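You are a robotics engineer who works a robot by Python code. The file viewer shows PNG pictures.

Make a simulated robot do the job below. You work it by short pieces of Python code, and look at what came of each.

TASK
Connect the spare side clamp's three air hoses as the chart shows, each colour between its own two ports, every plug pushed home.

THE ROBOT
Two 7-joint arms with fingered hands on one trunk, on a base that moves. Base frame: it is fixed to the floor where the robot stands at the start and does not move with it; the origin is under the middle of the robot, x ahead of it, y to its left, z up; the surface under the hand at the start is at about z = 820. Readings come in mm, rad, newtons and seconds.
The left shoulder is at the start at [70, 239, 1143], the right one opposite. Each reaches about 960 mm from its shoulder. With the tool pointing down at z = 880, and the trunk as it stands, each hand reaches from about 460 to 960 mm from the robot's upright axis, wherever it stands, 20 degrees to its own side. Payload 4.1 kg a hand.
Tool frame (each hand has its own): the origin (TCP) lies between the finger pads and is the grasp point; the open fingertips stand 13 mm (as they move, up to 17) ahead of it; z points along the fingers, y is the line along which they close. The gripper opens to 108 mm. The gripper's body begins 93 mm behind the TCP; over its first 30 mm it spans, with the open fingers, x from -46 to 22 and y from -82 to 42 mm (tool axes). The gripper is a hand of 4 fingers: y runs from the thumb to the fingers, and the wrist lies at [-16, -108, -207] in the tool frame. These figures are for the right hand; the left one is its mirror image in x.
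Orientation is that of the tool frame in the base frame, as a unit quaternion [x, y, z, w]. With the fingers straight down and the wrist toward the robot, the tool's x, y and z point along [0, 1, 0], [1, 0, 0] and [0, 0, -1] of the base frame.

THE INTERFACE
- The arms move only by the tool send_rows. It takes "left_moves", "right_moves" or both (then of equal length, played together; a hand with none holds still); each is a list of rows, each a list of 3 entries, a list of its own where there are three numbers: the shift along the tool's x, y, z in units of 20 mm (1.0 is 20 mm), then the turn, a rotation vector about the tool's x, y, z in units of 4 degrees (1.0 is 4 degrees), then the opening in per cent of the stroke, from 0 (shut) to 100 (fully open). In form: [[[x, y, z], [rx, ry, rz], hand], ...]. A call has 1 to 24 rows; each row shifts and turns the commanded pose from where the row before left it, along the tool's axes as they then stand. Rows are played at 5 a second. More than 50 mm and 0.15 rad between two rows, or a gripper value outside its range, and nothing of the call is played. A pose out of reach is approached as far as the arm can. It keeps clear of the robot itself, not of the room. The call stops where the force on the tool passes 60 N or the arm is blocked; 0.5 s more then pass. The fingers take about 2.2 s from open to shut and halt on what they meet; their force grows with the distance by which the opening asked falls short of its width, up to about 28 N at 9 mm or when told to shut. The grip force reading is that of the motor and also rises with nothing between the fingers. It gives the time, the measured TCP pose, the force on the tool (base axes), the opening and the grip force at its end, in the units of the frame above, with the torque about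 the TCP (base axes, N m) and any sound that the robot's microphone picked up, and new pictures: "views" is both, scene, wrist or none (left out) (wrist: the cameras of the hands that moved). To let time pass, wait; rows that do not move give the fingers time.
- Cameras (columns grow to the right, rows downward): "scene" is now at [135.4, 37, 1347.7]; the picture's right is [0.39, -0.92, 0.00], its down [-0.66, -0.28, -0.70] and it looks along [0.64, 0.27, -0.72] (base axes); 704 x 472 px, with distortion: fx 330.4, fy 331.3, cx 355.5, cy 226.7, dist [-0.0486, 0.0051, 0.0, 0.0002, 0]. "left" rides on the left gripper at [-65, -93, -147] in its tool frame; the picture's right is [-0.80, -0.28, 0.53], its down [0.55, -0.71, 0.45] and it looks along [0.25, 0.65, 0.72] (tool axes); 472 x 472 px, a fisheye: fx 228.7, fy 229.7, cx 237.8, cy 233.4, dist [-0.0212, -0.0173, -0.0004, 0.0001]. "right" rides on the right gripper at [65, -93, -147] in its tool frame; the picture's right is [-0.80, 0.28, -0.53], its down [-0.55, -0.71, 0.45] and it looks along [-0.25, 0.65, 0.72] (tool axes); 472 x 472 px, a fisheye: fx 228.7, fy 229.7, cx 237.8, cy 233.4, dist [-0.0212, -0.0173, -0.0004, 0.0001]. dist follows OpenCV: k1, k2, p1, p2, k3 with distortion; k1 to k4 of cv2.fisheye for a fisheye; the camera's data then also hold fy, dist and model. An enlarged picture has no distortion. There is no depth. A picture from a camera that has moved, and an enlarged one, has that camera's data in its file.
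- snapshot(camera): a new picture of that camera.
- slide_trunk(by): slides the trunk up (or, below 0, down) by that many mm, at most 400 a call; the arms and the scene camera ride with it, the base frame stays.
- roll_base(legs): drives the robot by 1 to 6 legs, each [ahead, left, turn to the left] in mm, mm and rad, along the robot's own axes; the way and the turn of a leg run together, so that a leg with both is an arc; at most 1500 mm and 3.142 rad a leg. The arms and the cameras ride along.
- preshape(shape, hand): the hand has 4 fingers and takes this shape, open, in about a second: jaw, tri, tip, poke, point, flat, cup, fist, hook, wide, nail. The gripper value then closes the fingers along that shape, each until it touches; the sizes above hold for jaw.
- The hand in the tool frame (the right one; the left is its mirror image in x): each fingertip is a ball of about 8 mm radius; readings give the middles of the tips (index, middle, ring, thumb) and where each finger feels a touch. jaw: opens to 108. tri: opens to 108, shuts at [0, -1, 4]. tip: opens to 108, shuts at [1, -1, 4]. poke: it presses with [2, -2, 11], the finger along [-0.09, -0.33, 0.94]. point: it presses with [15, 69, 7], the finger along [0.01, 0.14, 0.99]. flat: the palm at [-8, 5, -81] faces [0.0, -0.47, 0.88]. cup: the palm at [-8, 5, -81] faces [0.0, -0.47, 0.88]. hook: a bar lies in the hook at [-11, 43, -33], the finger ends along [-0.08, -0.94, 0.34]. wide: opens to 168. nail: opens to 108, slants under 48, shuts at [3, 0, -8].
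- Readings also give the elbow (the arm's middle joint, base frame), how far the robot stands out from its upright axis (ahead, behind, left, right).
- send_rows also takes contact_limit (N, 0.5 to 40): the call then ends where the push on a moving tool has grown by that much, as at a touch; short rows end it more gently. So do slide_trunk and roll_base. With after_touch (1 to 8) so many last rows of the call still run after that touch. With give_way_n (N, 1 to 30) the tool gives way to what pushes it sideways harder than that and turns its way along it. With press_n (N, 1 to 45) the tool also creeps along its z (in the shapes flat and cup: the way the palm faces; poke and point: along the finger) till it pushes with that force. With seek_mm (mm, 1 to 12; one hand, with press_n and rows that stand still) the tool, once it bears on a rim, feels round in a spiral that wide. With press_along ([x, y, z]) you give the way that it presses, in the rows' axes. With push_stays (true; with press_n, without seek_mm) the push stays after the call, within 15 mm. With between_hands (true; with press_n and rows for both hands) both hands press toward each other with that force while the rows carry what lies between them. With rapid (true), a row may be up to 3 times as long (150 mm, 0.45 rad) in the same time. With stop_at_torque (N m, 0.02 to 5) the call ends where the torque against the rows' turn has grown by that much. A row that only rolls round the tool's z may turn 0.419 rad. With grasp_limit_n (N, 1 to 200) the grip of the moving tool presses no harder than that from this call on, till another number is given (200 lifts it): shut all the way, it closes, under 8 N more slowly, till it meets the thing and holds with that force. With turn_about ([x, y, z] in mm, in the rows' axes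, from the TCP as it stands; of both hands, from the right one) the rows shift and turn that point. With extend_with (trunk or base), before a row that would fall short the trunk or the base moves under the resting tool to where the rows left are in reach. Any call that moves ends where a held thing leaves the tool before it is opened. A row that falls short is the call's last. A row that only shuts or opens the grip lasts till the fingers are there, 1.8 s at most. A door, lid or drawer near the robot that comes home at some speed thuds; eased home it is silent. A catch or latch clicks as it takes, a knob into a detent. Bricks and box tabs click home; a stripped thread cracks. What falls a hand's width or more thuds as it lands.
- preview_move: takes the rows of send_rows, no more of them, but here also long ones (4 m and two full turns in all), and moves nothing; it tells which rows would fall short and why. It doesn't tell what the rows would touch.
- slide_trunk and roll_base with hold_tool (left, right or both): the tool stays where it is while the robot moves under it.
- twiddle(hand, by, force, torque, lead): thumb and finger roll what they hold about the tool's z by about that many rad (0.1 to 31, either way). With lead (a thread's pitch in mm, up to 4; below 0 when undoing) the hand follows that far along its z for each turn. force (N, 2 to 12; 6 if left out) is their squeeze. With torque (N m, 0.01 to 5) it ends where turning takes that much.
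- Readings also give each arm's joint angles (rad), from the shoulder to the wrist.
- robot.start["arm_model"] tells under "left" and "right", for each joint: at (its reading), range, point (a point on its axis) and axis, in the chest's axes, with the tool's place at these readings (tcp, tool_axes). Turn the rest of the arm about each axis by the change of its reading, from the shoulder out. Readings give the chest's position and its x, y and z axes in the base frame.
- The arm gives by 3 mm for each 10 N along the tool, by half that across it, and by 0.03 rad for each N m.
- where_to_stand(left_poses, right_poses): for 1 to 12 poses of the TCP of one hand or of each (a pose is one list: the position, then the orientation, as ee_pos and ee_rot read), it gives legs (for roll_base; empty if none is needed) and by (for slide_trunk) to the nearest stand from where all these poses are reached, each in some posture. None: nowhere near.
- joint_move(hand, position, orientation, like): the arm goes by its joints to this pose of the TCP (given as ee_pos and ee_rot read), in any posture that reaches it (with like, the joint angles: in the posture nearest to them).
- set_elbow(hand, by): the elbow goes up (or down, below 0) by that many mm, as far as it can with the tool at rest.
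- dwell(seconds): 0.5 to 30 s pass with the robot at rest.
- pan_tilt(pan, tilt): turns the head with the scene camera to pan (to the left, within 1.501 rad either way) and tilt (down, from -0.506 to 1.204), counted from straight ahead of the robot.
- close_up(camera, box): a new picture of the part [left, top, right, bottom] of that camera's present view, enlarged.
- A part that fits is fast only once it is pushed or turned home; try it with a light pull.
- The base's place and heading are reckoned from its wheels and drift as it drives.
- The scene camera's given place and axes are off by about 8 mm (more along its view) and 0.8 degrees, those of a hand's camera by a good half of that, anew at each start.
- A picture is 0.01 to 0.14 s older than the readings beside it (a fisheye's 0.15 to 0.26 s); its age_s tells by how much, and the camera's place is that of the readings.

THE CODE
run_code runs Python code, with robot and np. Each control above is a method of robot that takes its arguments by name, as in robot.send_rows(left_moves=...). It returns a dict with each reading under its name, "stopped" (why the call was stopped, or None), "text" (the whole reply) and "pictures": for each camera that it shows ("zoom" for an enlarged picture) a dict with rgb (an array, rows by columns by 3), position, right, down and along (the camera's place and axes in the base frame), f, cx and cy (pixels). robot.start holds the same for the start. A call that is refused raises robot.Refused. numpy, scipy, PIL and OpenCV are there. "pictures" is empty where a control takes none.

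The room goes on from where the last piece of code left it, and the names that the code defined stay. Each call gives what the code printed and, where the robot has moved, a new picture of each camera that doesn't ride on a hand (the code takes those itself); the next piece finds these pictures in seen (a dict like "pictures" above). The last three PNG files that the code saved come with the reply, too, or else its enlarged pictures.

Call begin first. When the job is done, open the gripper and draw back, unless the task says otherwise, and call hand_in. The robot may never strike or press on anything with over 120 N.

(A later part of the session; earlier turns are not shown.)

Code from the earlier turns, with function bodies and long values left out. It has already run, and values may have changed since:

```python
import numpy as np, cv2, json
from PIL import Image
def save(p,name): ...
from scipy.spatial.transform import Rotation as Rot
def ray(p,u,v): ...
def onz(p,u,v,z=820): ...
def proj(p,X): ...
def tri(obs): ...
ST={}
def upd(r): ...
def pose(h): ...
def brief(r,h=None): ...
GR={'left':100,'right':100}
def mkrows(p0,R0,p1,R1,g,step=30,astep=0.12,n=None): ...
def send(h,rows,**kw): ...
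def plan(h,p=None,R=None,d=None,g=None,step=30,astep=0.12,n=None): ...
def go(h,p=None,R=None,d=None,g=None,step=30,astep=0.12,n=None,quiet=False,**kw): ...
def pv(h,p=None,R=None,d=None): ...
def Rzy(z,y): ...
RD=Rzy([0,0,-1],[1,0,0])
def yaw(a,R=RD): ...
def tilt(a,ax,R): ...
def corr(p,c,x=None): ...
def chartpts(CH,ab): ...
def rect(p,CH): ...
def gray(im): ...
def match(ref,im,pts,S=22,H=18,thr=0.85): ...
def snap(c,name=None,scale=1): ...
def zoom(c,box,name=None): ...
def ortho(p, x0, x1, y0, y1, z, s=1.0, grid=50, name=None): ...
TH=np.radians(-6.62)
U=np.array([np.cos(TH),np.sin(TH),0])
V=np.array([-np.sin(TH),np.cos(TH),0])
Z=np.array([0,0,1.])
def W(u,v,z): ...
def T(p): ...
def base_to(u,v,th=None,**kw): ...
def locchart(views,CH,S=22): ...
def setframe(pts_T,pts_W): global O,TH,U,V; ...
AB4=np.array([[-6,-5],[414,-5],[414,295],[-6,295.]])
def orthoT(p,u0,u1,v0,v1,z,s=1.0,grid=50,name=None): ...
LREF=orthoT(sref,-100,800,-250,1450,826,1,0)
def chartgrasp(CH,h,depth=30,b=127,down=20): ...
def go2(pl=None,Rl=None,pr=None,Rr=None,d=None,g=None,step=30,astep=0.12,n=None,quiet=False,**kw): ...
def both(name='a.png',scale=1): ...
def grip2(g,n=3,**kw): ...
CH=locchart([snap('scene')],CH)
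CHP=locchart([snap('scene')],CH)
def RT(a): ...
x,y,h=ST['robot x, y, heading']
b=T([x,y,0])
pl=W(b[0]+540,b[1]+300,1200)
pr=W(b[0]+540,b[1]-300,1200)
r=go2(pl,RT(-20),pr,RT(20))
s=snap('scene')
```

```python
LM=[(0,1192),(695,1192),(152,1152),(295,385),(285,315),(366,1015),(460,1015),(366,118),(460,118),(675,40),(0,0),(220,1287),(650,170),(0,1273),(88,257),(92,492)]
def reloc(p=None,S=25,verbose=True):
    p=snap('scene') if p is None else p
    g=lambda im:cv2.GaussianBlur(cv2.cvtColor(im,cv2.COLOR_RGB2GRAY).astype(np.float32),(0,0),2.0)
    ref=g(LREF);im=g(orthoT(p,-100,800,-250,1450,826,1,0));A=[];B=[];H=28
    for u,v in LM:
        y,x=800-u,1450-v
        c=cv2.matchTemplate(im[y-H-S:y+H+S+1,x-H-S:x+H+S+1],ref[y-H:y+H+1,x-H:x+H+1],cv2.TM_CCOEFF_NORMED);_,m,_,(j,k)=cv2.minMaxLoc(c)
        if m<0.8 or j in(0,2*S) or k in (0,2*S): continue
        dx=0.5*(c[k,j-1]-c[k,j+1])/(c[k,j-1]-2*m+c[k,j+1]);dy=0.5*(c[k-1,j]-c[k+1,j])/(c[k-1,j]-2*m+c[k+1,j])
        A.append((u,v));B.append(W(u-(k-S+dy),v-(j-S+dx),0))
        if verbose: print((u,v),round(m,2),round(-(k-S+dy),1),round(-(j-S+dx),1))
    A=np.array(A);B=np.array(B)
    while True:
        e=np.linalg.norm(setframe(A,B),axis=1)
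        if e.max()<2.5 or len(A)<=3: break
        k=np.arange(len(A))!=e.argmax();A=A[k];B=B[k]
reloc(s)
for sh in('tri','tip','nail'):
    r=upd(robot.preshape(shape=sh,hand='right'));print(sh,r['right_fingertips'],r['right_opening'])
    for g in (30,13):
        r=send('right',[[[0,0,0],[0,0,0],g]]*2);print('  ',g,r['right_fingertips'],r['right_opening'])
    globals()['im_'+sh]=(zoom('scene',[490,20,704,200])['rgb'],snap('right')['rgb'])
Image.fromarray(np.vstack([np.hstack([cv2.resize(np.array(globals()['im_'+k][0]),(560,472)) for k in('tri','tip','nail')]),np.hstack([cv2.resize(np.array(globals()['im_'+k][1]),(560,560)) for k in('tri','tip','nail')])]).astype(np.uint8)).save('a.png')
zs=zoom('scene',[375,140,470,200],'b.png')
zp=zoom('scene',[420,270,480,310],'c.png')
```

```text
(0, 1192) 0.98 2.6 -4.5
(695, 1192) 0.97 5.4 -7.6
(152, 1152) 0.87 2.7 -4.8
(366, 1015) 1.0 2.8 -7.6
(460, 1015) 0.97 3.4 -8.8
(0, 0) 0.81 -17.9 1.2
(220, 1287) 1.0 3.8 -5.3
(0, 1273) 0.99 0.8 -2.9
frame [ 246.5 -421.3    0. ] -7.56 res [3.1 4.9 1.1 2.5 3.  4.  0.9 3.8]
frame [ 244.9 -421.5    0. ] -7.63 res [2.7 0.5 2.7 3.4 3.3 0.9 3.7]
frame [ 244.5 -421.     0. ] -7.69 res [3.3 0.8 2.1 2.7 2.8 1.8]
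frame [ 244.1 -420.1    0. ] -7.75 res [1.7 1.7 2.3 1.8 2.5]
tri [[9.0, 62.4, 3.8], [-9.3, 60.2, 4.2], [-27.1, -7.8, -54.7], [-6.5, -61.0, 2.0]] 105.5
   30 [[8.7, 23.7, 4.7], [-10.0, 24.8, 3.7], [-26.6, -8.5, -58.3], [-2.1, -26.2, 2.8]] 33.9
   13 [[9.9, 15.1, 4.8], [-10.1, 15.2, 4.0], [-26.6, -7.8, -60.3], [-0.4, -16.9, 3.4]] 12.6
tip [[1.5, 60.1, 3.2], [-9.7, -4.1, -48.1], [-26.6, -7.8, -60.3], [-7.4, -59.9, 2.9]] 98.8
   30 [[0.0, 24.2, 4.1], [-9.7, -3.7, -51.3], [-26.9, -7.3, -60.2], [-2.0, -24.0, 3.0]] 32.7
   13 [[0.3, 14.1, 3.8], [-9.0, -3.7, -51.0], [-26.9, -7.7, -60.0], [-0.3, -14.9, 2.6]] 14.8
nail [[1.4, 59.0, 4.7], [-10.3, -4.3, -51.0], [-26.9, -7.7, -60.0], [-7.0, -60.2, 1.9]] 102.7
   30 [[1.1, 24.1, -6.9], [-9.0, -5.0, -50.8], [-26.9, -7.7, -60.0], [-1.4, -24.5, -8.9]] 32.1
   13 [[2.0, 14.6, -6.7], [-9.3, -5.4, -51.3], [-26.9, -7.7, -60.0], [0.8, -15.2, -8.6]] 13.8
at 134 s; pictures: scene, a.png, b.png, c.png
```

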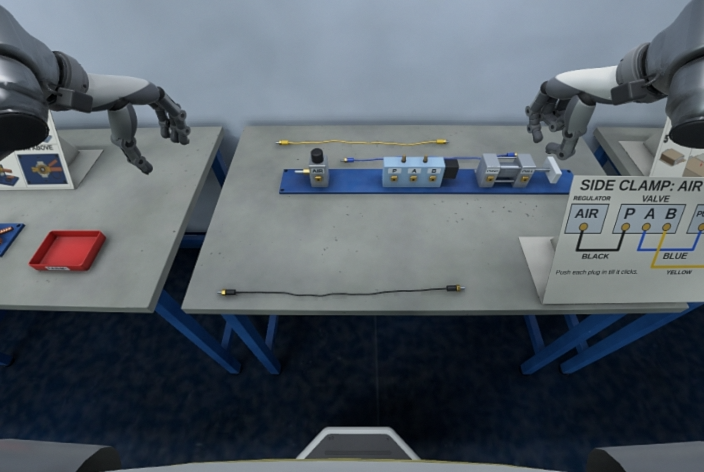

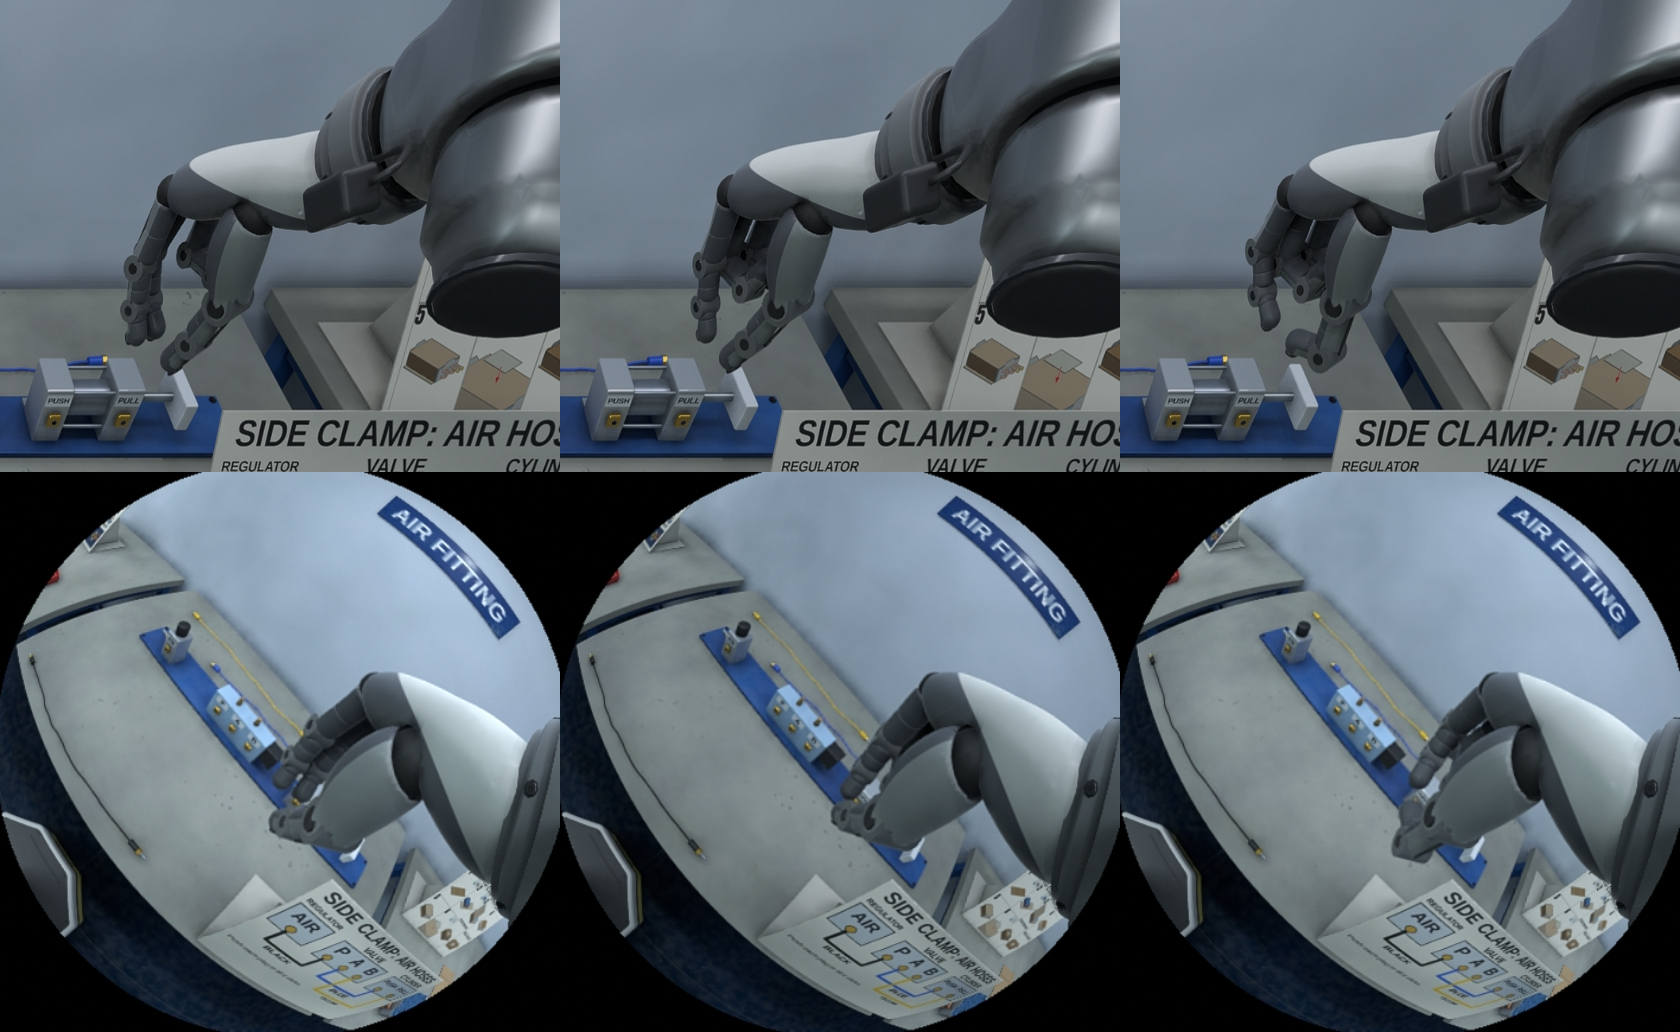

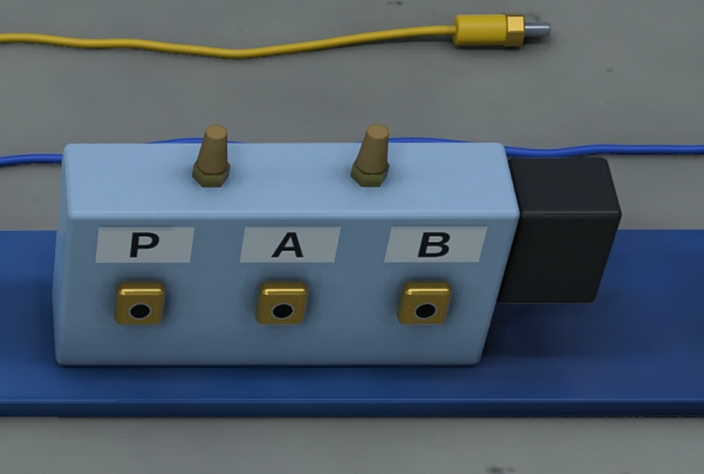

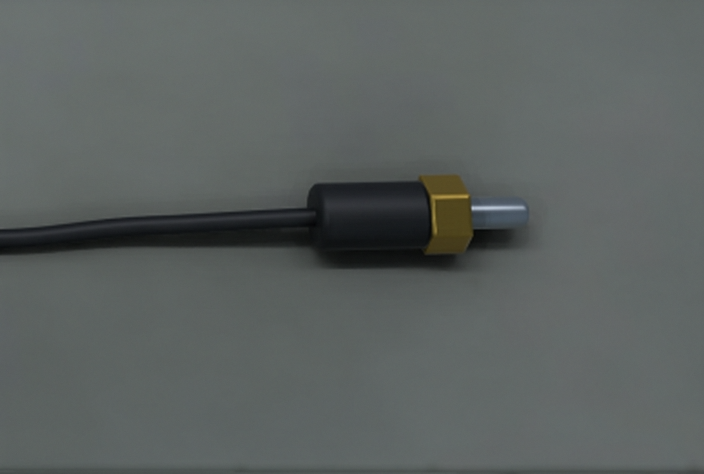

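```python
def look(c,X,half=20,name=None,p=None):
    p=snap(c) if p is None else p
    u,v=proj(p,X);w=half*(704/472 if c=='scene' else 1)
    Wd,Hh=(704,472) if c=='scene' else (472,472)
    return zoom(c,[max(0,u-w),max(0,v-half),min(Wd,u+w),min(Hh,v+half)],name)
def hole(z,X,maxd=120):
    im=np.array(z['rgb']).astype(np.float32);im=cv2.GaussianBlur(im,(0,0),1.0)
    R_,G_,B_=im[...,0],im[...,1],im[...,2]
    brass=((R_>B_*1.6)&(R_>40)&(R_>G_*1.05)).astype(np.uint8)
    n,lab,st,ce=cv2.connectedComponentsWithStats(brass);uv=proj(z,X);best=None
    for i in range(1,n):
        if st[i,4]<150: continue
        m=(lab==i).astype(np.uint8);cs,_=cv2.findContours(m,cv2.RETR_EXTERNAL,cv2.CHAIN_APPROX_NONE);f=np.zeros_like(m);cv2.drawContours(f,cs,-1,1,-1)
        hm=((f>0)&(m==0)).astype(np.uint8);k,l2,s2,c2=cv2.connectedComponentsWithStats(hm)
        for j in range(1,k):
            if s2[j,4]>25 and np.median(R_[l2==j])<np.median(R_[m>0])*0.7:
                d=np.linalg.norm(c2[j]-uv)
                if d<maxd and (best is None or d<best[0]): best=(d,c2[j],s2[j,4])
    return None if best is None else best[1]
for h in('left','right'): upd(robot.preshape(shape='tri',hand=h))
go2(W(230,1000,1150),RT(-45),W(230,560,1150),RT(45),g=30,quiet=True)
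r=go2(W(230,1000,1020),RT(-45),W(230,560,1020),RT(45));print(T(r['left_elbow']),T(r['right_elbow']))
robot.dwell(seconds=0.5)
PORT={k:W(378,v,868) for k,v in dict(AIR=903,P=683,A=625,B=567,PUSH=405,PULL=305).items()}
sn={c:snap(c) for c in('scene','left','right')}
rows=[];POB={}
for k,X in PORT.items():
    row=[];POB[k]=[]
    for c in sn:
        try: z=look(c,X,25,p=sn[c])
        except Exception as e: row.append(np.zeros((280,280,3),np.uint8));continue
        uv=hole(z,X,200);im=np.array(z['rgb']).astype(np.uint8).copy()
        if uv is not None: POB[k].append((z,*uv));cv2.drawMarker(im,tuple(np.round(uv).astype(int).tolist()),(255,0,0),0,14,1)
        row.append(cv2.resize(im,(280,280),interpolation=cv2.INTER_AREA))
    rows.append(np.vstack(row))
    if len(POB[k])>1: X,e=tri(POB[k]);print(k,X,T(X),e)
Image.fromarray(np.hstack(rows)).save('a.png');both('b.png')
```

```text
left t 141.0 pos [608.6, 538.0, 1020.5] y [ 0.605 -0.797  0.001] z [-0.001 -0.003 -1.   ] F [-0.6, -0.1, 0.8] M [0.01, 0.0, 0.01] open 31.1 g 0.1 stop None
right t 141.0 pos [548.1, 103.5, 1020.9] y [ 0.797  0.604 -0.003] z [-0.003 -0.001 -1.   ] F [-0.6, -0.7, -0.6] M [0.02, 0.0, 0.02] open 34.5 g 0.1 stop None
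  > left joints allow a turn about the tool's z of: [3.142, -1.571]
  > right joints allow a turn about the tool's z of: [2.618, -3.142]
[-127.  1261.1 1153.3] [ -88.5  252.8 1311.6]
AIR [733.  418.7 872.4] [371.4 897.1 872.4] [0.6, 0.6]
P [709.2 205.5 869.3] [376.6 682.6 869.3] [0.8, 1.3, 1.2]
A [753.3 131.4 811.7] [430.3 615.1 811.7] [4.1, 4.1]
B [695.7  95.4 870.1] [378.  571.7 870.1] [0.6, 0.6]
PUSH [686.2 -76.8 858.1] [391.8 399.8 858.1] [0.0, 0.0]
PULL [ 662.1 -167.9  871.7] [380.2 306.3 871.7] [0.7, 0.7]
at 142 s; pictures: scene, a.png, b.png
```

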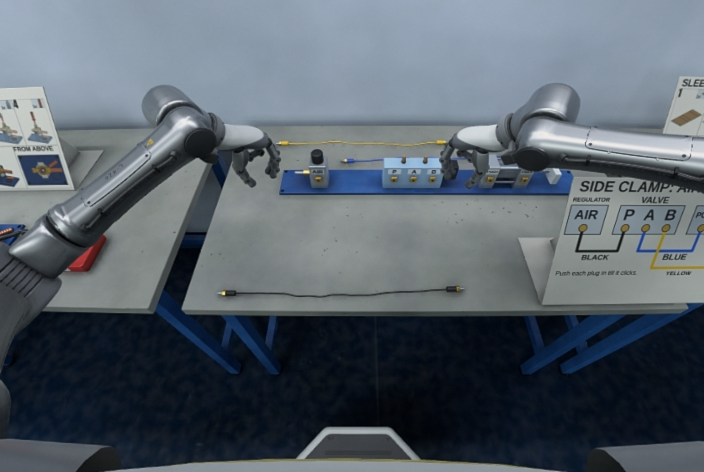

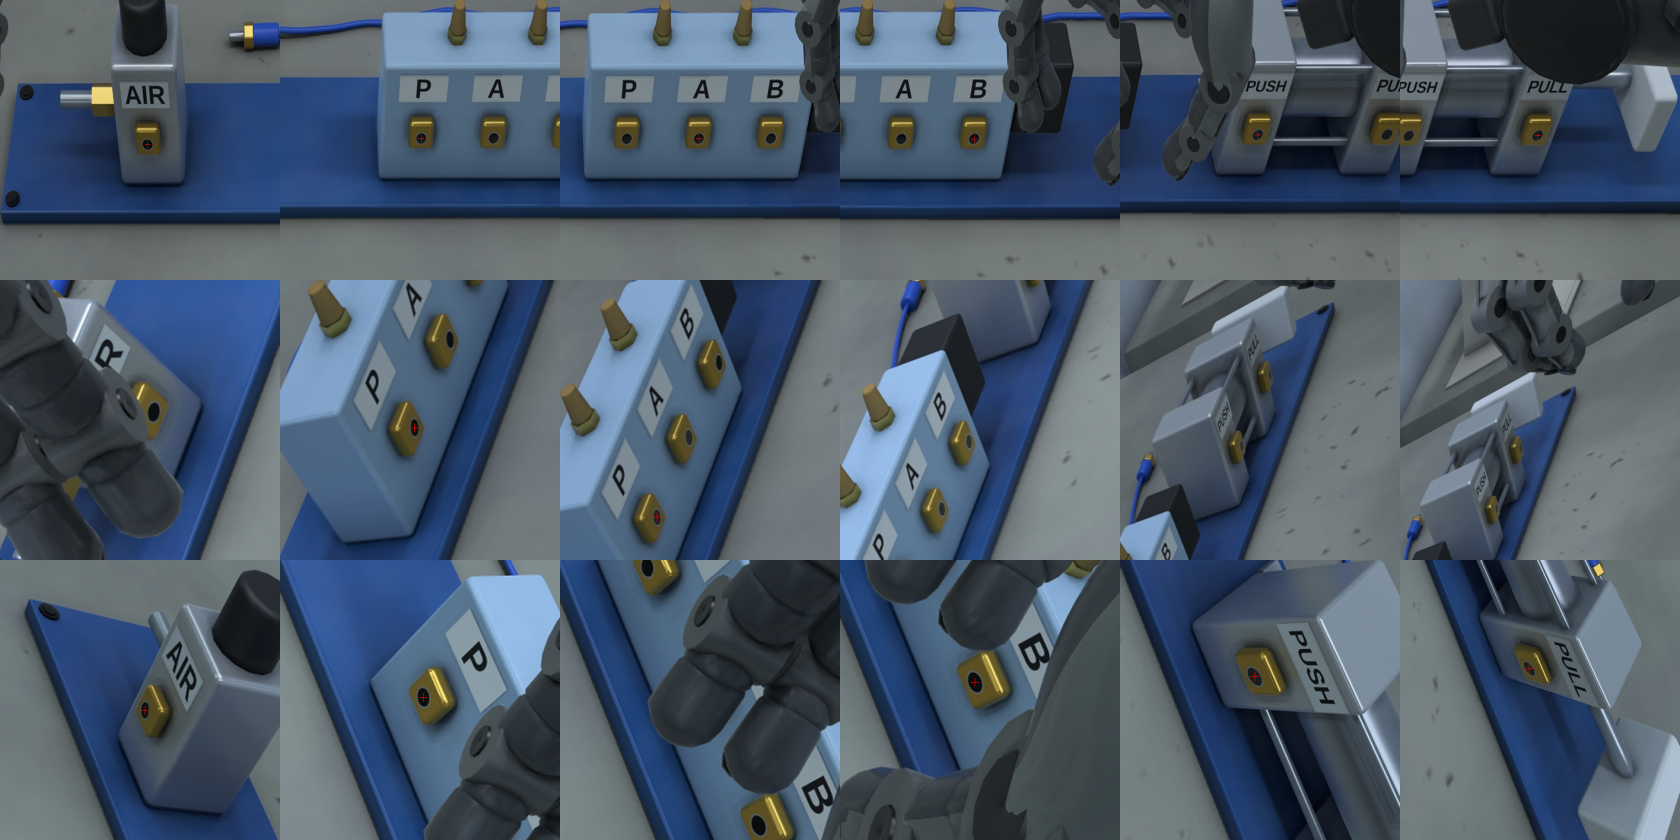

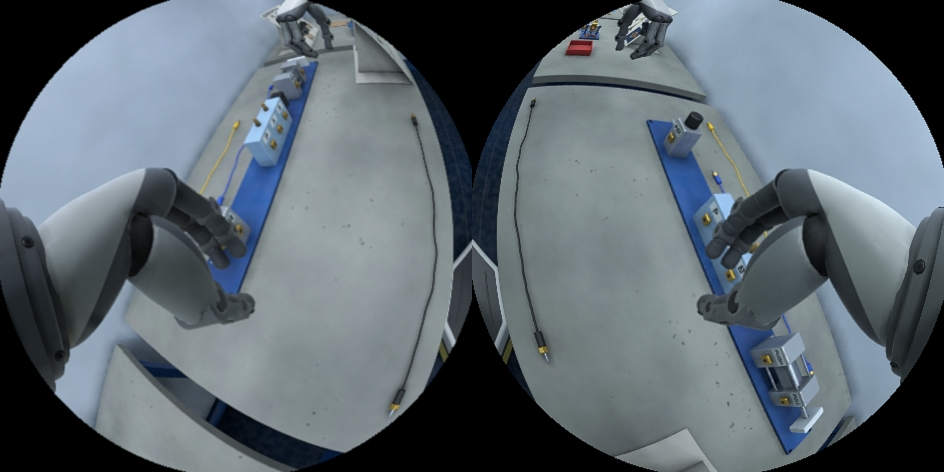

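```python
for k in POB: print(k,onz(*POB[k][0],870).round(1),T(onz(*POB[k][0],870)))
def planeview(p,o,ex,ey,x0,x1,y0,y1,s=4,grid=10,name=None):
    xs=np.arange(x0,x1,1/s);ys=np.arange(y1,y0,-1/s);X,Y=np.meshgrid(xs,ys)
    P=np.array(o)+np.outer(X.ravel(),ex)+np.outer(Y.ravel(),ey);uv=proj(p,P).astype(np.float32)
    im=cv2.remap(np.array(p['rgb']).astype(np.uint8),uv[:,0].reshape(X.shape),uv[:,1].reshape(X.shape),cv2.INTER_CUBIC)
    im=(255*(im/255.)**0.7).astype(np.uint8)
    if grid:
        ov=im.copy()
        for x in np.arange(np.ceil(x0/grid)*grid,x1,grid):
            c=int(round((x-x0)*s));cv2.line(ov,(c,0),(c,im.shape[0]),(255,0,0),1)
        for y in np.arange(np.ceil(y0/grid)*grid,y1,grid):
            c=int(round((y1-y)*s));cv2.line(ov,(0,c),(im.shape[1],c),(255,0,0),1)
        im=cv2.addWeighted(im,0.7,ov,0.3,0)
        for x in np.arange(np.ceil(x0/grid)*grid,x1,grid): cv2.putText(im,str(int(x)),(int(round((x-x0)*s))+2,12),0,0.35,(255,255,0),1)
        for y in np.arange(np.ceil(y0/grid)*grid,y1,grid): cv2.putText(im,str(int(y)),(2,int(round((y1-y)*s))-2),0,0.35,(255,255,0),1)
    if name: Image.fromarray(im).save(name)
    return im
Pp=onz(*POB['P'][0],870)
a=planeview(POB['P'][1][0],Pp+8*U,-V,Z,-50,50,-50,60,5)
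b=planeview(POB['P'][2][0],Pp+8*U,-V,Z,-50,50,-50,60,5)
c=planeview(POB['P'][0][0],Pp+8*U,-V,Z,-50,50,-50,60,5)
Image.fromarray(np.hstack([a,b,c])).save('a.png')
r=go('right',W(150,540,1120),RT(-50),g=13);print(r['right_joint angles'],T(r['right_elbow']))
p,R=pose('right');M=R.as_matrix()
z=look('scene',p+R.apply([-27,10,-45]),50)
a=planeview(z,p+R.apply([-27,0,0]),M[:,1],-M[:,2],-60,80,-20,120,5,name='b.png')
print(R.inv().apply(z['position']-p))
```

```text
AIR [734.6 418.8 870. ] [373.  897.4 870. ]
P [708.6 204.8 870. ] [376.  681.9 870. ]
A [701.8 150.1 870. ] [376.7 626.7 870. ]
B [695.   95.4 870. ] [377.4 571.7 870. ]
PUSH [675.  -68.7 870. ] [379.6 406.3 870. ]
PULL [ 662.8 -168.3  870. ] [381. 306. 870.]
right t 145.0 pos [466.8, 94.4, 1120.7] y [ 0.536 -0.844 -0.001] z [-0.002 -0.001 -1.   ] F [-0.2, 0.4, -0.3] M [0.03, 0.03, 0.02] open 12.5 g 0.1 stop None
  > right joints allow a turn about the tool's z of: [0.698, -5.061]
[1.208, 1.052, -1.257, 2.285, 0.963, -1.939, 2.292] [ -52.3  288.1 1333.6]
[-197.649 -469.379 -414.808]
at 145 s; pictures: scene, a.png, b.png
```

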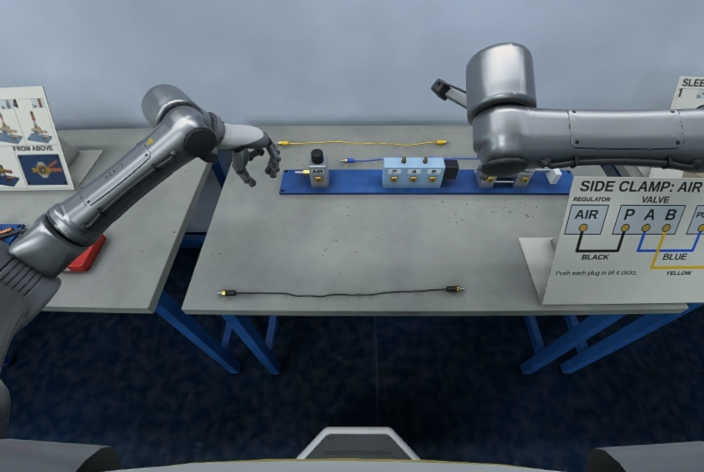

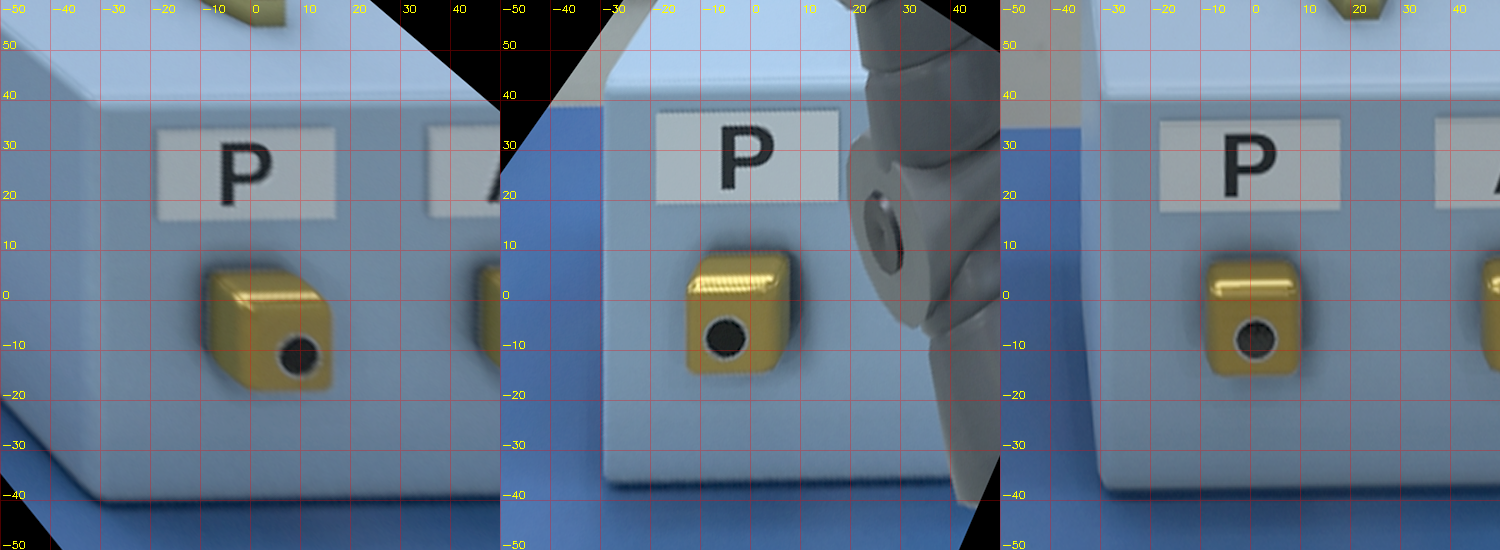

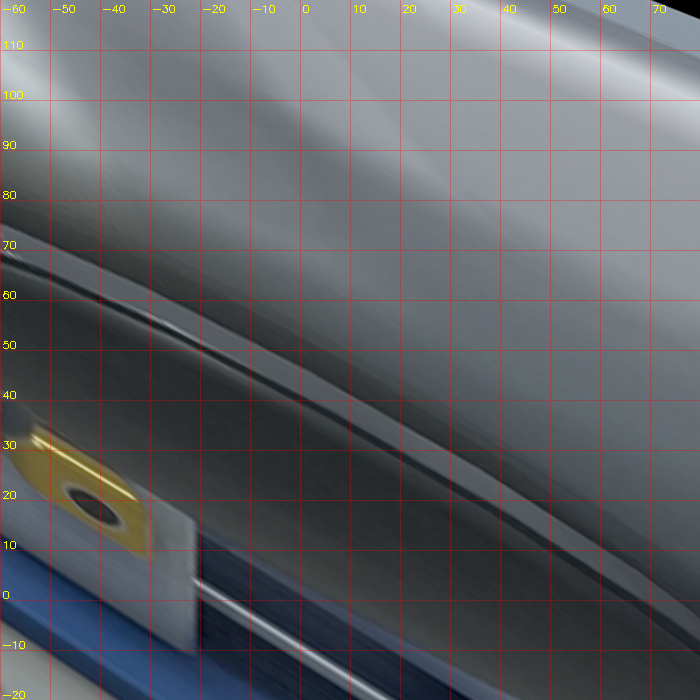

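```python
PT_={k:np.array([375,v,870.]) for k,v in dict(AIR=897.4,P=682,A=627,B=572,PUSH=406.5,PULL=306.3).items()}
setframe(list(PT_.values()),[onz(*POB[k][0],870) for k in PT_])
pv('right',W(230,500,1400),RT(-62))
r=go('right',W(230,500,1400),RT(-62));print(r['right_joint angles'],T(r['right_elbow']))
upd(robot.pan_tilt(pan=-0.4,tilt=0.3))
p,R=pose('right');M=R.as_matrix()
z=look('scene',p+R.apply([-27,10,-45]),55,'a.png')
a=planeview(z,p+R.apply([-27,0,0]),M[:,1],-M[:,2],-60,80,-20,120,6,name='b.png')
print(R.inv().apply(z['position']-p))
```

```text
frame [ 253.4 -426.6    0. ] -6.98 res [0.3 0.1 0.1 0.1 0.  0.2]
every row is in reach
right fingertips at the last pose, as now bent (base frame): [[554.0, 30.0, 1395.0], [538.0, 23.0, 1395.0], [512.0, 38.0, 1459.0], [535.0, 55.0, 1396.0]]
right t 148.1 pos [541.1, 40.5, 1400.8] y [ 0.36  -0.933 -0.004] z [-0.001  0.004 -1.   ] F [-0.2, 1.1, 0.0] M [0.03, -0.02, 0.0] open 12.5 g 0.0 stop None
  > right joints allow a turn about the tool's z of: [1.222, -3.142]
[2.086, 1.114, -1.684, 1.772, 1.564, -1.806, 2.019] [ -91.4  354.1 1579.2]
[-341.295 -458.879 -187.343]
at 150 s; pictures: scene, a.png, b.png
```

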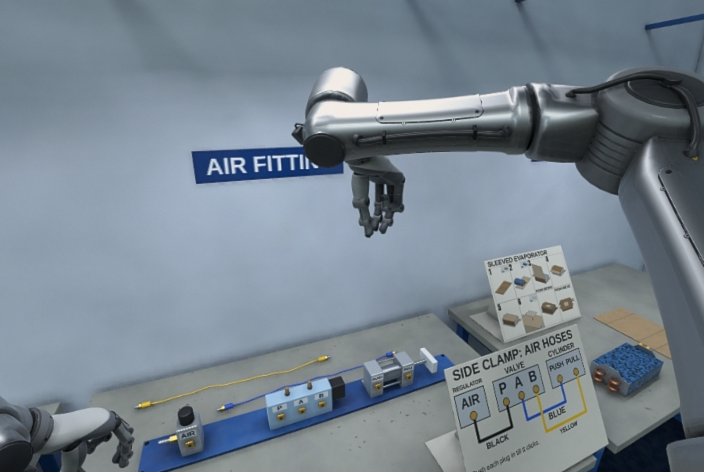

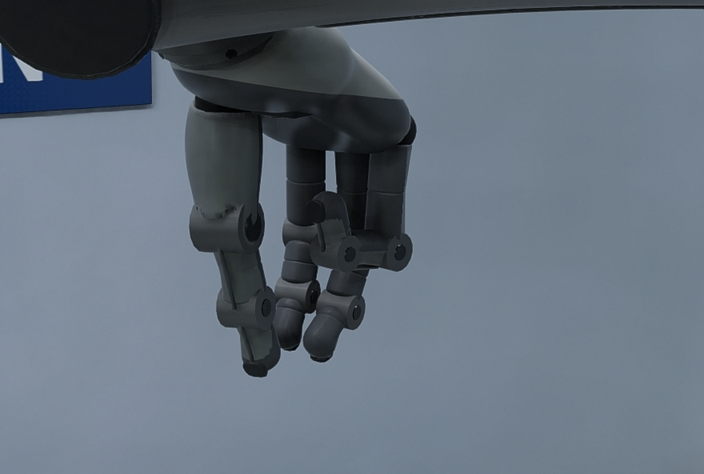

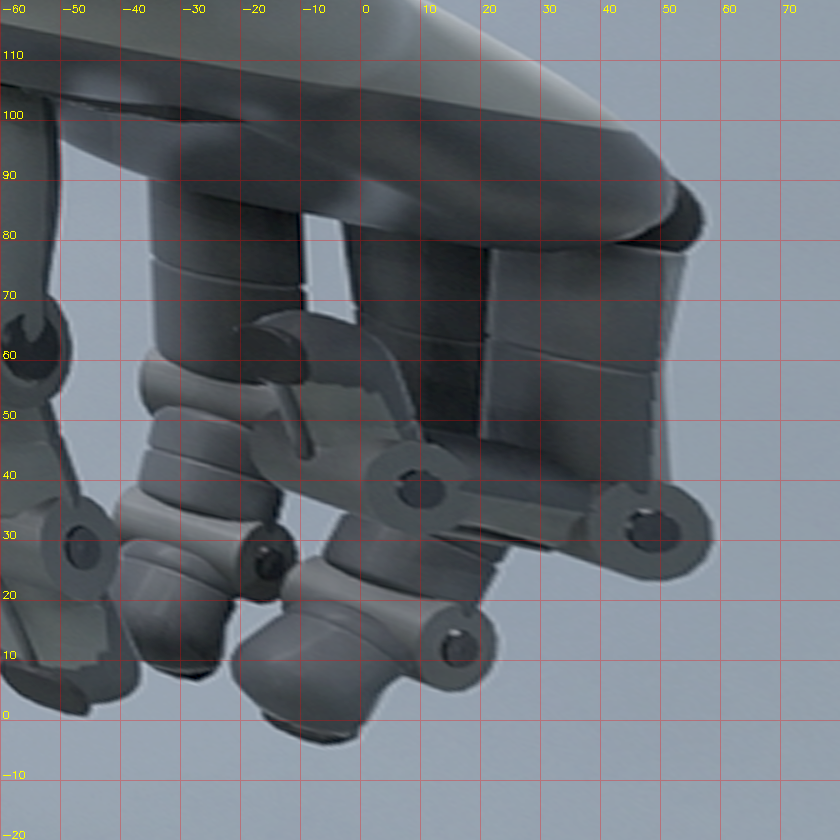

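```python
go('right',W(130,560,1150),RT(0),g=40,quiet=True)
upd(robot.pan_tilt(pan=0,tilt=0.9))
for h in('left','right'): upd(robot.preshape(shape='tip',hand=h))
TILT=27
def RP(h,pin,t=None):
    t=np.radians(TILT if t is None else t);pin=np.array(pin,float);pin/=np.linalg.norm(pin)
    y=np.cross(Z,pin);y/=np.linalg.norm(y);up=np.cross(pin,y)
    return Rzy(-np.cos(t)*up+np.sin(t)*pin,y*(1 if h=='right' else -1))
def topview(c,u,v,z=832,half=22,r=45,s=6):
    zz=look(c,W(u,v,z),half)
    return planeview(zz,W(0,0,z),-V,U,-v-r,-v+r,u-r*2/3,u+r*2/3,s)
go2(W(150,1090,1050),RP('left',V),W(150,560,1050),RP('right',-V),g=40)
Image.fromarray(np.vstack([np.hstack([topview('scene',42,1090),topview('scene',53,555)]),np.hstack([topview('left',42,1090,half=35),topview('right',53,555,half=35)])])).save('a.png')
for h,p,pin in(('left',W(42,1080,836),V),('right',W(53,560,836),-V)): pv(h,p,RP(h,pin))
for h,k in(('left','AIR'),('right','P')): pv(h,W(*PT_[k])-25*U,RP(h,U))
```

```text
left t 158.3 pos [531.9, 637.5, 1050.3] y [ 0.992 -0.128  0.002] z [ 0.061  0.452 -0.89 ] F [-0.1, -0.2, 0.0] M [-0.01, -0.03, -0.01] open 41.4 g 0.1 stop None
right t 158.3 pos [474.1, 112.9, 1051.6] y [ 0.993 -0.122 -0.001] z [-0.057 -0.452 -0.89 ] F [-1.2, 0.0, -0.2] M [-0.01, 0.0, 0.0] open 41.8 g 0.1 stop None
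  > left joints allow a turn about the tool's z of: [4.363, -0.349]
  > right joints allow a turn about the tool's z of: [1.396, -4.538]
every row is in reach
left fingertips at the last pose, as now bent (base frame): [[456.0, 639.0, 831.0], [422.0, 626.0, 886.0], [419.0, 638.0, 902.0], [398.0, 647.0, 834.0]]
every row is in reach
right fingertips at the last pose, as now bent (base frame): [[400.0, 117.0, 831.0], [369.0, 137.0, 885.0], [364.0, 126.0, 900.0], [342.0, 123.0, 833.0]]
every row is in reach
left fingertips at the last pose, as now bent (base frame): [[711.0, 393.0, 865.0], [698.0, 428.0, 920.0], [710.0, 431.0, 936.0], [719.0, 452.0, 868.0]]
every row is in reach
right fingertips at the last pose, as now bent (base frame): [[687.0, 236.0, 866.0], [666.0, 205.0, 920.0], [677.0, 200.0, 935.0], [681.0, 177.0, 868.0]]
at 158 s; pictures: scene, a.png
```

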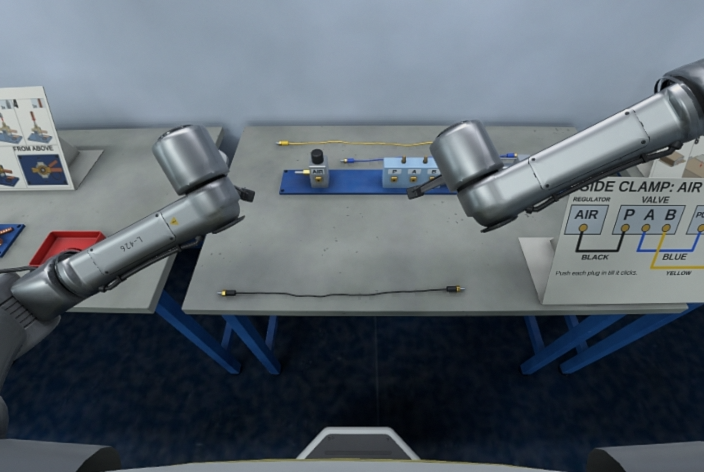

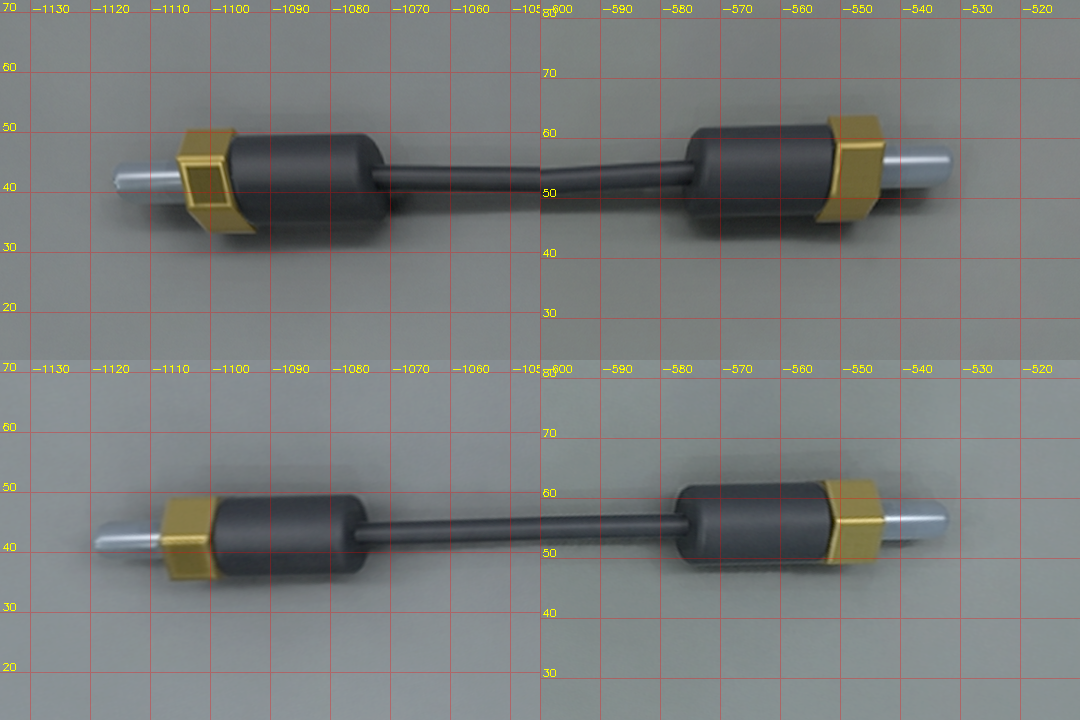

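```python
def gpose(h,G,pin):
    R=RP(h,pin);return np.array(G)-R.apply([0,0,3.5]),R
pinL=V-0.03*U;pinR=-V+0.03*U
pl,Rl=gpose('left',W(42.7,1086,832),pinL);pr,Rr=gpose('right',W(55.5,564,832),pinR)
go2(pl+90*Z,Rl,pr+90*Z,Rr,g=30,quiet=True)
r=go2(pl+14*Z,Rl,pr+14*Z,Rr,step=15);print(T(r['left_elbow']),T(r['right_elbow']))
for h,p in(('left',pl),('right',pr)):
    r=go(h,p-6*Z,step=1.2,contact_limit=2.5);print(T(r[h+'_ee_pos']),T(p))
a=look('left',pose('left')[0],45);b=look('right',pose('right')[0],45)
Image.fromarray(np.hstack([a['rgb'],b['rgb']]).astype(np.uint8)).save('a.png')
```

```text
left t 161.6 pos [427.1, 644.1, 849.3] y [ 0.996 -0.089 -0.004] z [ 0.037  0.455 -0.89 ] F [0.0, 0.1, 0.1] M [0.0, 0.01, -0.02] open 33.4 g 0.1 stop None
right t 161.6 pos [377.6, 127.7, 849.0] y [ 0.996 -0.088 -0.004] z [-0.043 -0.446 -0.894] F [-0.1, 0.2, 1.0] M [0.0, -0.01, -0.02] open 34.9 g 0.0 stop None
  > left joints allow a turn about the tool's z of: [5.061, -1.745]
  > right joints allow a turn about the tool's z of: [1.047, -1.396]
[-269.3 1266.4 1059.8] [ -17.1  375.3 1251.9]
left t 165.3 pos [427.3, 647.0, 833.7] y [ 0.996 -0.089 -0.004] z [ 0.037  0.455 -0.89 ] F [0.0, 0.3, 0.3] M [-0.03, 0.02, -0.01] open 33.4 g 0.1 stop stopped in row 16 (left hand): the force on the tool changed by as much as was asked; the commanded pose now lies on the row's line, as far along as the tool got
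  > left joints allow a turn about the tool's z of: [5.061, -1.745]
  > stopped in row 16 (left hand): the force on the tool changed by as much as was asked; the commanded pose now lies on the row's line, as far along as the tool got
[  42.2 1086.8  833.7] [  42.7 1084.4  835.1]
right t 169.2 pos [378.1, 128.0, 834.3] y [ 0.996 -0.086 -0.003] z [-0.041 -0.447 -0.894] F [0.3, 0.6, 1.7] M [-0.01, -0.02, 0.01] open 31.8 g 0.0 stop stopped in row 17 (right hand): the force on the tool changed by as much as was asked; the commanded pose now lies on the row's line, as far along as the tool got
  > right_touch: [[2.5, 25.9, 14.2], -, -, -]
  > right joints allow a turn about the tool's z of: [1.047, -1.396]
  > stopped in row 17 (right hand): the force on the tool changed by as much as was asked; the commanded pose now lies on the row's line, as far along as the tool got
[ 56.4 565.7 834.3] [ 55.5 565.6 835.1]
at 169 s; pictures: scene, a.png
```

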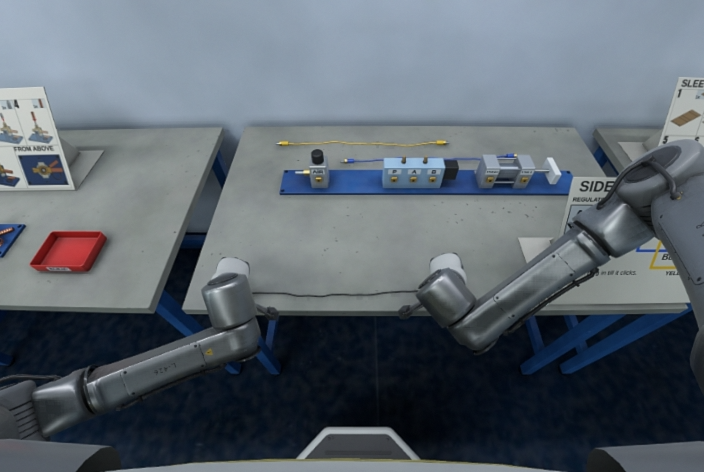

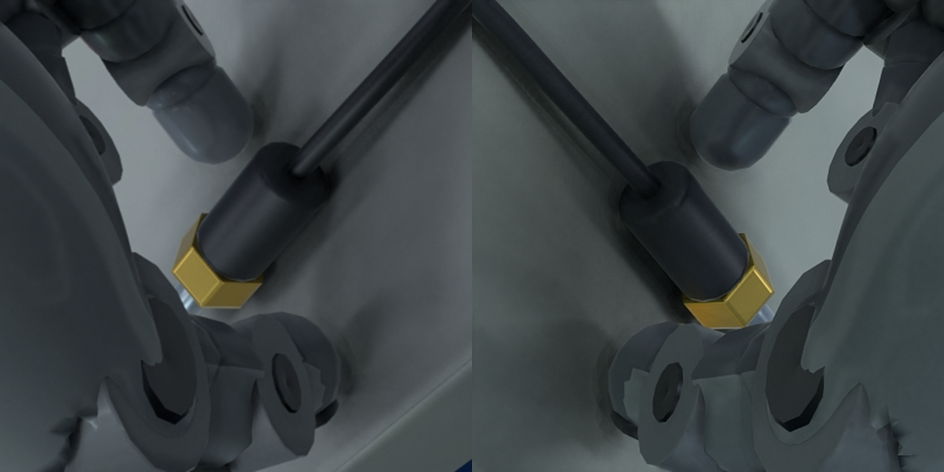

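```python
def tri_rays(rs):
    A=np.zeros((3,3));b=np.zeros(3)
    for o,w in rs:
        w=w/np.linalg.norm(w);M=np.eye(3)-np.outer(w,w);A+=M;b+=M@o
    X=np.linalg.solve(A,b);return X,[round(float(np.linalg.norm(np.cross(X-o,w/np.linalg.norm(w)))),1) for o,w in rs]
def intool(h,X): p,R=pose(h);return R.inv().apply(np.array(X)-p).round(1)
sc=snap('scene')['position']
X,e=tri_rays([ray(b,181,188),(W(57,685,1151),W(55.3,575.5,832)-W(57,685,1151)),(sc,W(55,574.5,832)-sc)]);print(T(X),e,intool('right',X))
X,e=tri_rays([ray(a,296,170),(W(57,965,1151),W(43,1076,832)-W(57,965,1151)),(sc,W(43,1072.7,832)-sc)]);print(T(X),e,intool('left',X))
for h,zz in(('left',a),('right',b)):
    for z in (828,830,832): print(h,z,T(onz(zz,*((296,170) if h=='left' else (181,188)),z)))
```

```text
[ 55.8 574.8 830.2] [0.9, 0.6, 0.8] [10.  -0.2 -0.5]
[  43.8 1074.9  829.4] [0.9, 2.1, 1.2] [-12.8   1.4  -1.7]
left 828 [  44.9 1075.3  828. ]
left 830 [  43.1 1073.   830. ]
left 832 [  41.4 1070.8  832. ]
right 828 [ 58.4 573.3 828. ]
right 830 [ 56.5 575.5 830. ]
right 832 [ 54.5 577.7 832. ]
at 169 s; pictures: none, as the robot has not moved
```

```python
def rel(h,d,n=1,g=None,**kw):
    # pure relative shift of the commanded pose
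    if g is not None: GR[h]=g
    _,R=pose(h);row=[(R.inv().apply(np.array(d,float)/n)/20).tolist(),[0,0,0],GR[h]]
    return send(h,[row]*n,**kw)
def grip(h,g,n=3,**kw):
    r=rel(h,[0,0,0],n,g,**kw);brief(r,h);return r
rel('left',-2.5*V+0.6*Z);rel('right',0.6*Z)
r=grip2(0,6);print(r['left_fingertips'],r['right_fingertips'])
a=look('left',pose('left')[0],45);b=look('right',pose('right')[0],45)
pl,_=pose('left');pr,_=pose('right')
r=go2(pl+40*Z-10*V,None,pr+40*Z+10*V,None,step=8)
a2=look('left',pose('left')[0],45);b2=look('right',pose('right')[0],45)
Image.fromarray(np.vstack([np.hstack([a['rgb'],b['rgb']]),np.hstack([a2['rgb'],b2['rgb']])]).astype(np.uint8)).save('a.png')
both('b.png')
```

```text
left t 173.3 pos [427.5, 644.1, 835.5] y [ 0.996 -0.09  -0.001] z [ 0.04   0.455 -0.89 ] F [0.5, 0.9, 3.3] M [0.01, 0.01, 0.0] open 4.3 g 27.9 stop None
right t 173.3 pos [378.0, 128.1, 834.2] y [ 0.996 -0.087  0.   ] z [-0.039 -0.45  -0.892] F [0.9, -0.7, 4.2] M [-0.02, -0.01, -0.01] open 3.3 g 27.6 stop None
  > left_mean force: [0.09, 0.59, 1.88]
  > left_touch: [[-1.9, 4.2, 5.4], -, -, [-2.0, -8.2, 5.0]]
  > right_mean force: [0.63, -0.61, 2.86]
  > right_touch: [[0.7, 6.8, 5.2], -, -, [1.4, -6.2, 4.9]]
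  > left joints allow a turn about the tool's z of: [5.061, -1.745]
  > right joints allow a turn about the tool's z of: [1.047, -1.396]
[[-0.5, 7.4, 3.6], [9.3, -2.0, -63.4], [26.3, -4.1, -70.9], [-0.2, -13.0, 2.8]] [[1.1, 11.1, 4.7], [-9.3, -3.3, -63.0], [-27.2, -3.7, -71.2], [1.2, -9.9, 3.7]]
left t 174.7 pos [426.9, 639.5, 854.6] y [ 0.996 -0.089 -0.004] z [ 0.037  0.455 -0.89 ] F [0.3, -0.3, -0.3] M [0.0, 0.01, 0.03] open 0.0 g 15.5 stop stopped in row 5 (left hand): the held thing left the tool; the commanded pose is now the measured one
right t 174.7 pos [379.0, 133.7, 853.3] y [ 0.996 -0.09  -0.002] z [-0.042 -0.45  -0.892] F [0.1, 0.4, -0.7] M [0.0, 0.01, 0.02] open 3.1 g 12.1 stop stopped in row 5 (left hand): the held thing left the tool; the commanded pose is now the measured one
  > right_touch: [[2.5, 5.8, 6.3], -, -, [1.2, -6.8, 6.4]]
  > left joints allow a turn about the tool's z of: [5.061, -1.745]
  > right joints allow a turn about the tool's z of: [1.047, -1.396]
  > stopped in row 5 (left hand): the held thing left the tool; the commanded pose is now the measured one
at 175 s; pictures: scene, a.png, b.png
```

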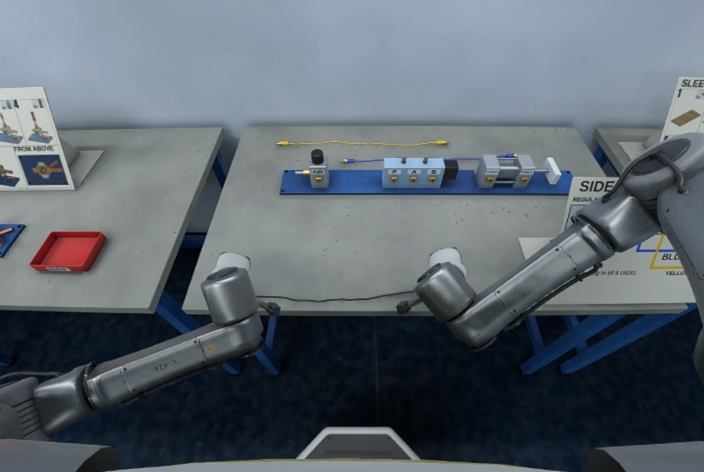

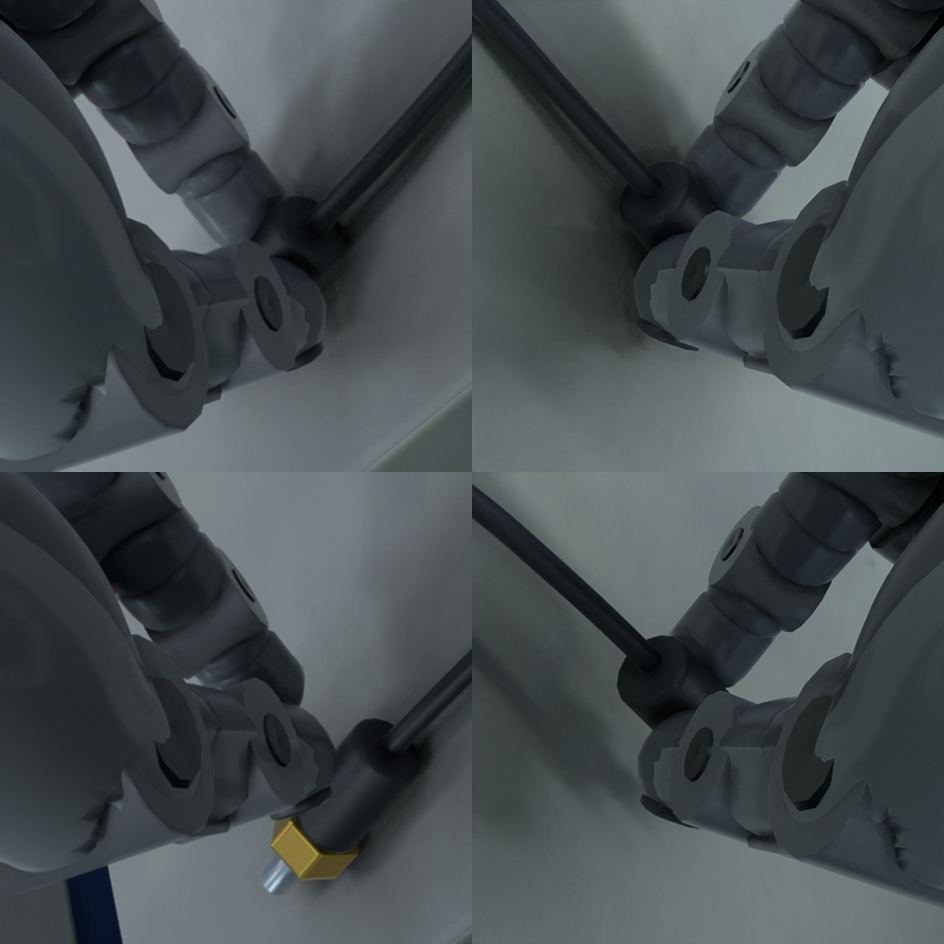

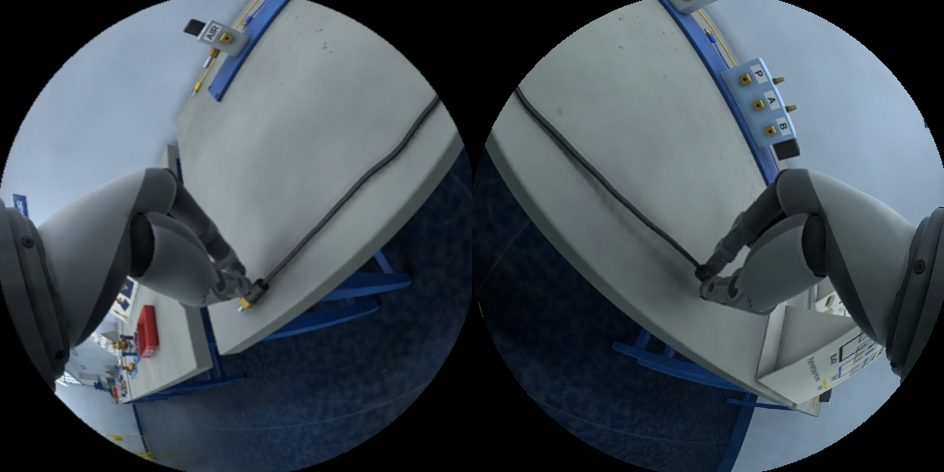

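```python
ims=[]
for i in range(3):
    r=upd(robot.dwell(seconds=3));print(r['right_opening'],r['right_grasp_force'],r.get('right_touch'),r['right_fingertips'][0],r['right_fingertips'][3])
    ims.append(look('right',pose('right')[0],35)['rgb'])
ims.append(look('left',pose('right')[0],25)['rgb'])
Image.fromarray(np.hstack(ims).astype(np.uint8)).save('a.png')
print(r.keys())
```

```text
3.2 12.2 [[0.5, 5.7, 5.8], None, None, [1.9, -5.7, 6.1]] [1.1, 11.4, 5.8] [-0.4, -11.1, 3.5]
2.9 12.6 [[0.7, 6.4, 6.2], None, None, [0.8, -5.7, 5.5]] [1.1, 11.4, 5.8] [0.0, -12.2, 4.5]
2.8 12.8 [[1.4, 7.2, 5.5], None, None, [2.4, -6.5, 5.7]] [1.1, 11.4, 5.8] [1.2, -10.4, 2.6]
dict_keys(['stopped', 'text', 'clock', 'left_ee_pos', 'left_ee_rot', 'left_ft_force', 'left_mean force', 'left_moment', 'left_opening', 'left_grasp_force', 'left_shape', 'left_fingertips', 'left_joint angles', 'left_elbow', 'right_ee_pos', 'right_ee_rot', 'right_ft_force', 'right_mean force', 'right_moment', 'right_opening', 'right_grasp_force', 'right_shape', 'right_fingertips', 'right_touch', 'right_joint angles', 'right_elbow', 'trunk travel left (down, up)', 'robot x, y, heading', 'stands out', 'chest position', 'chest axes', 'head pan, tilt', 'pictures'])
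at 184 s; pictures: scene, a.png
```

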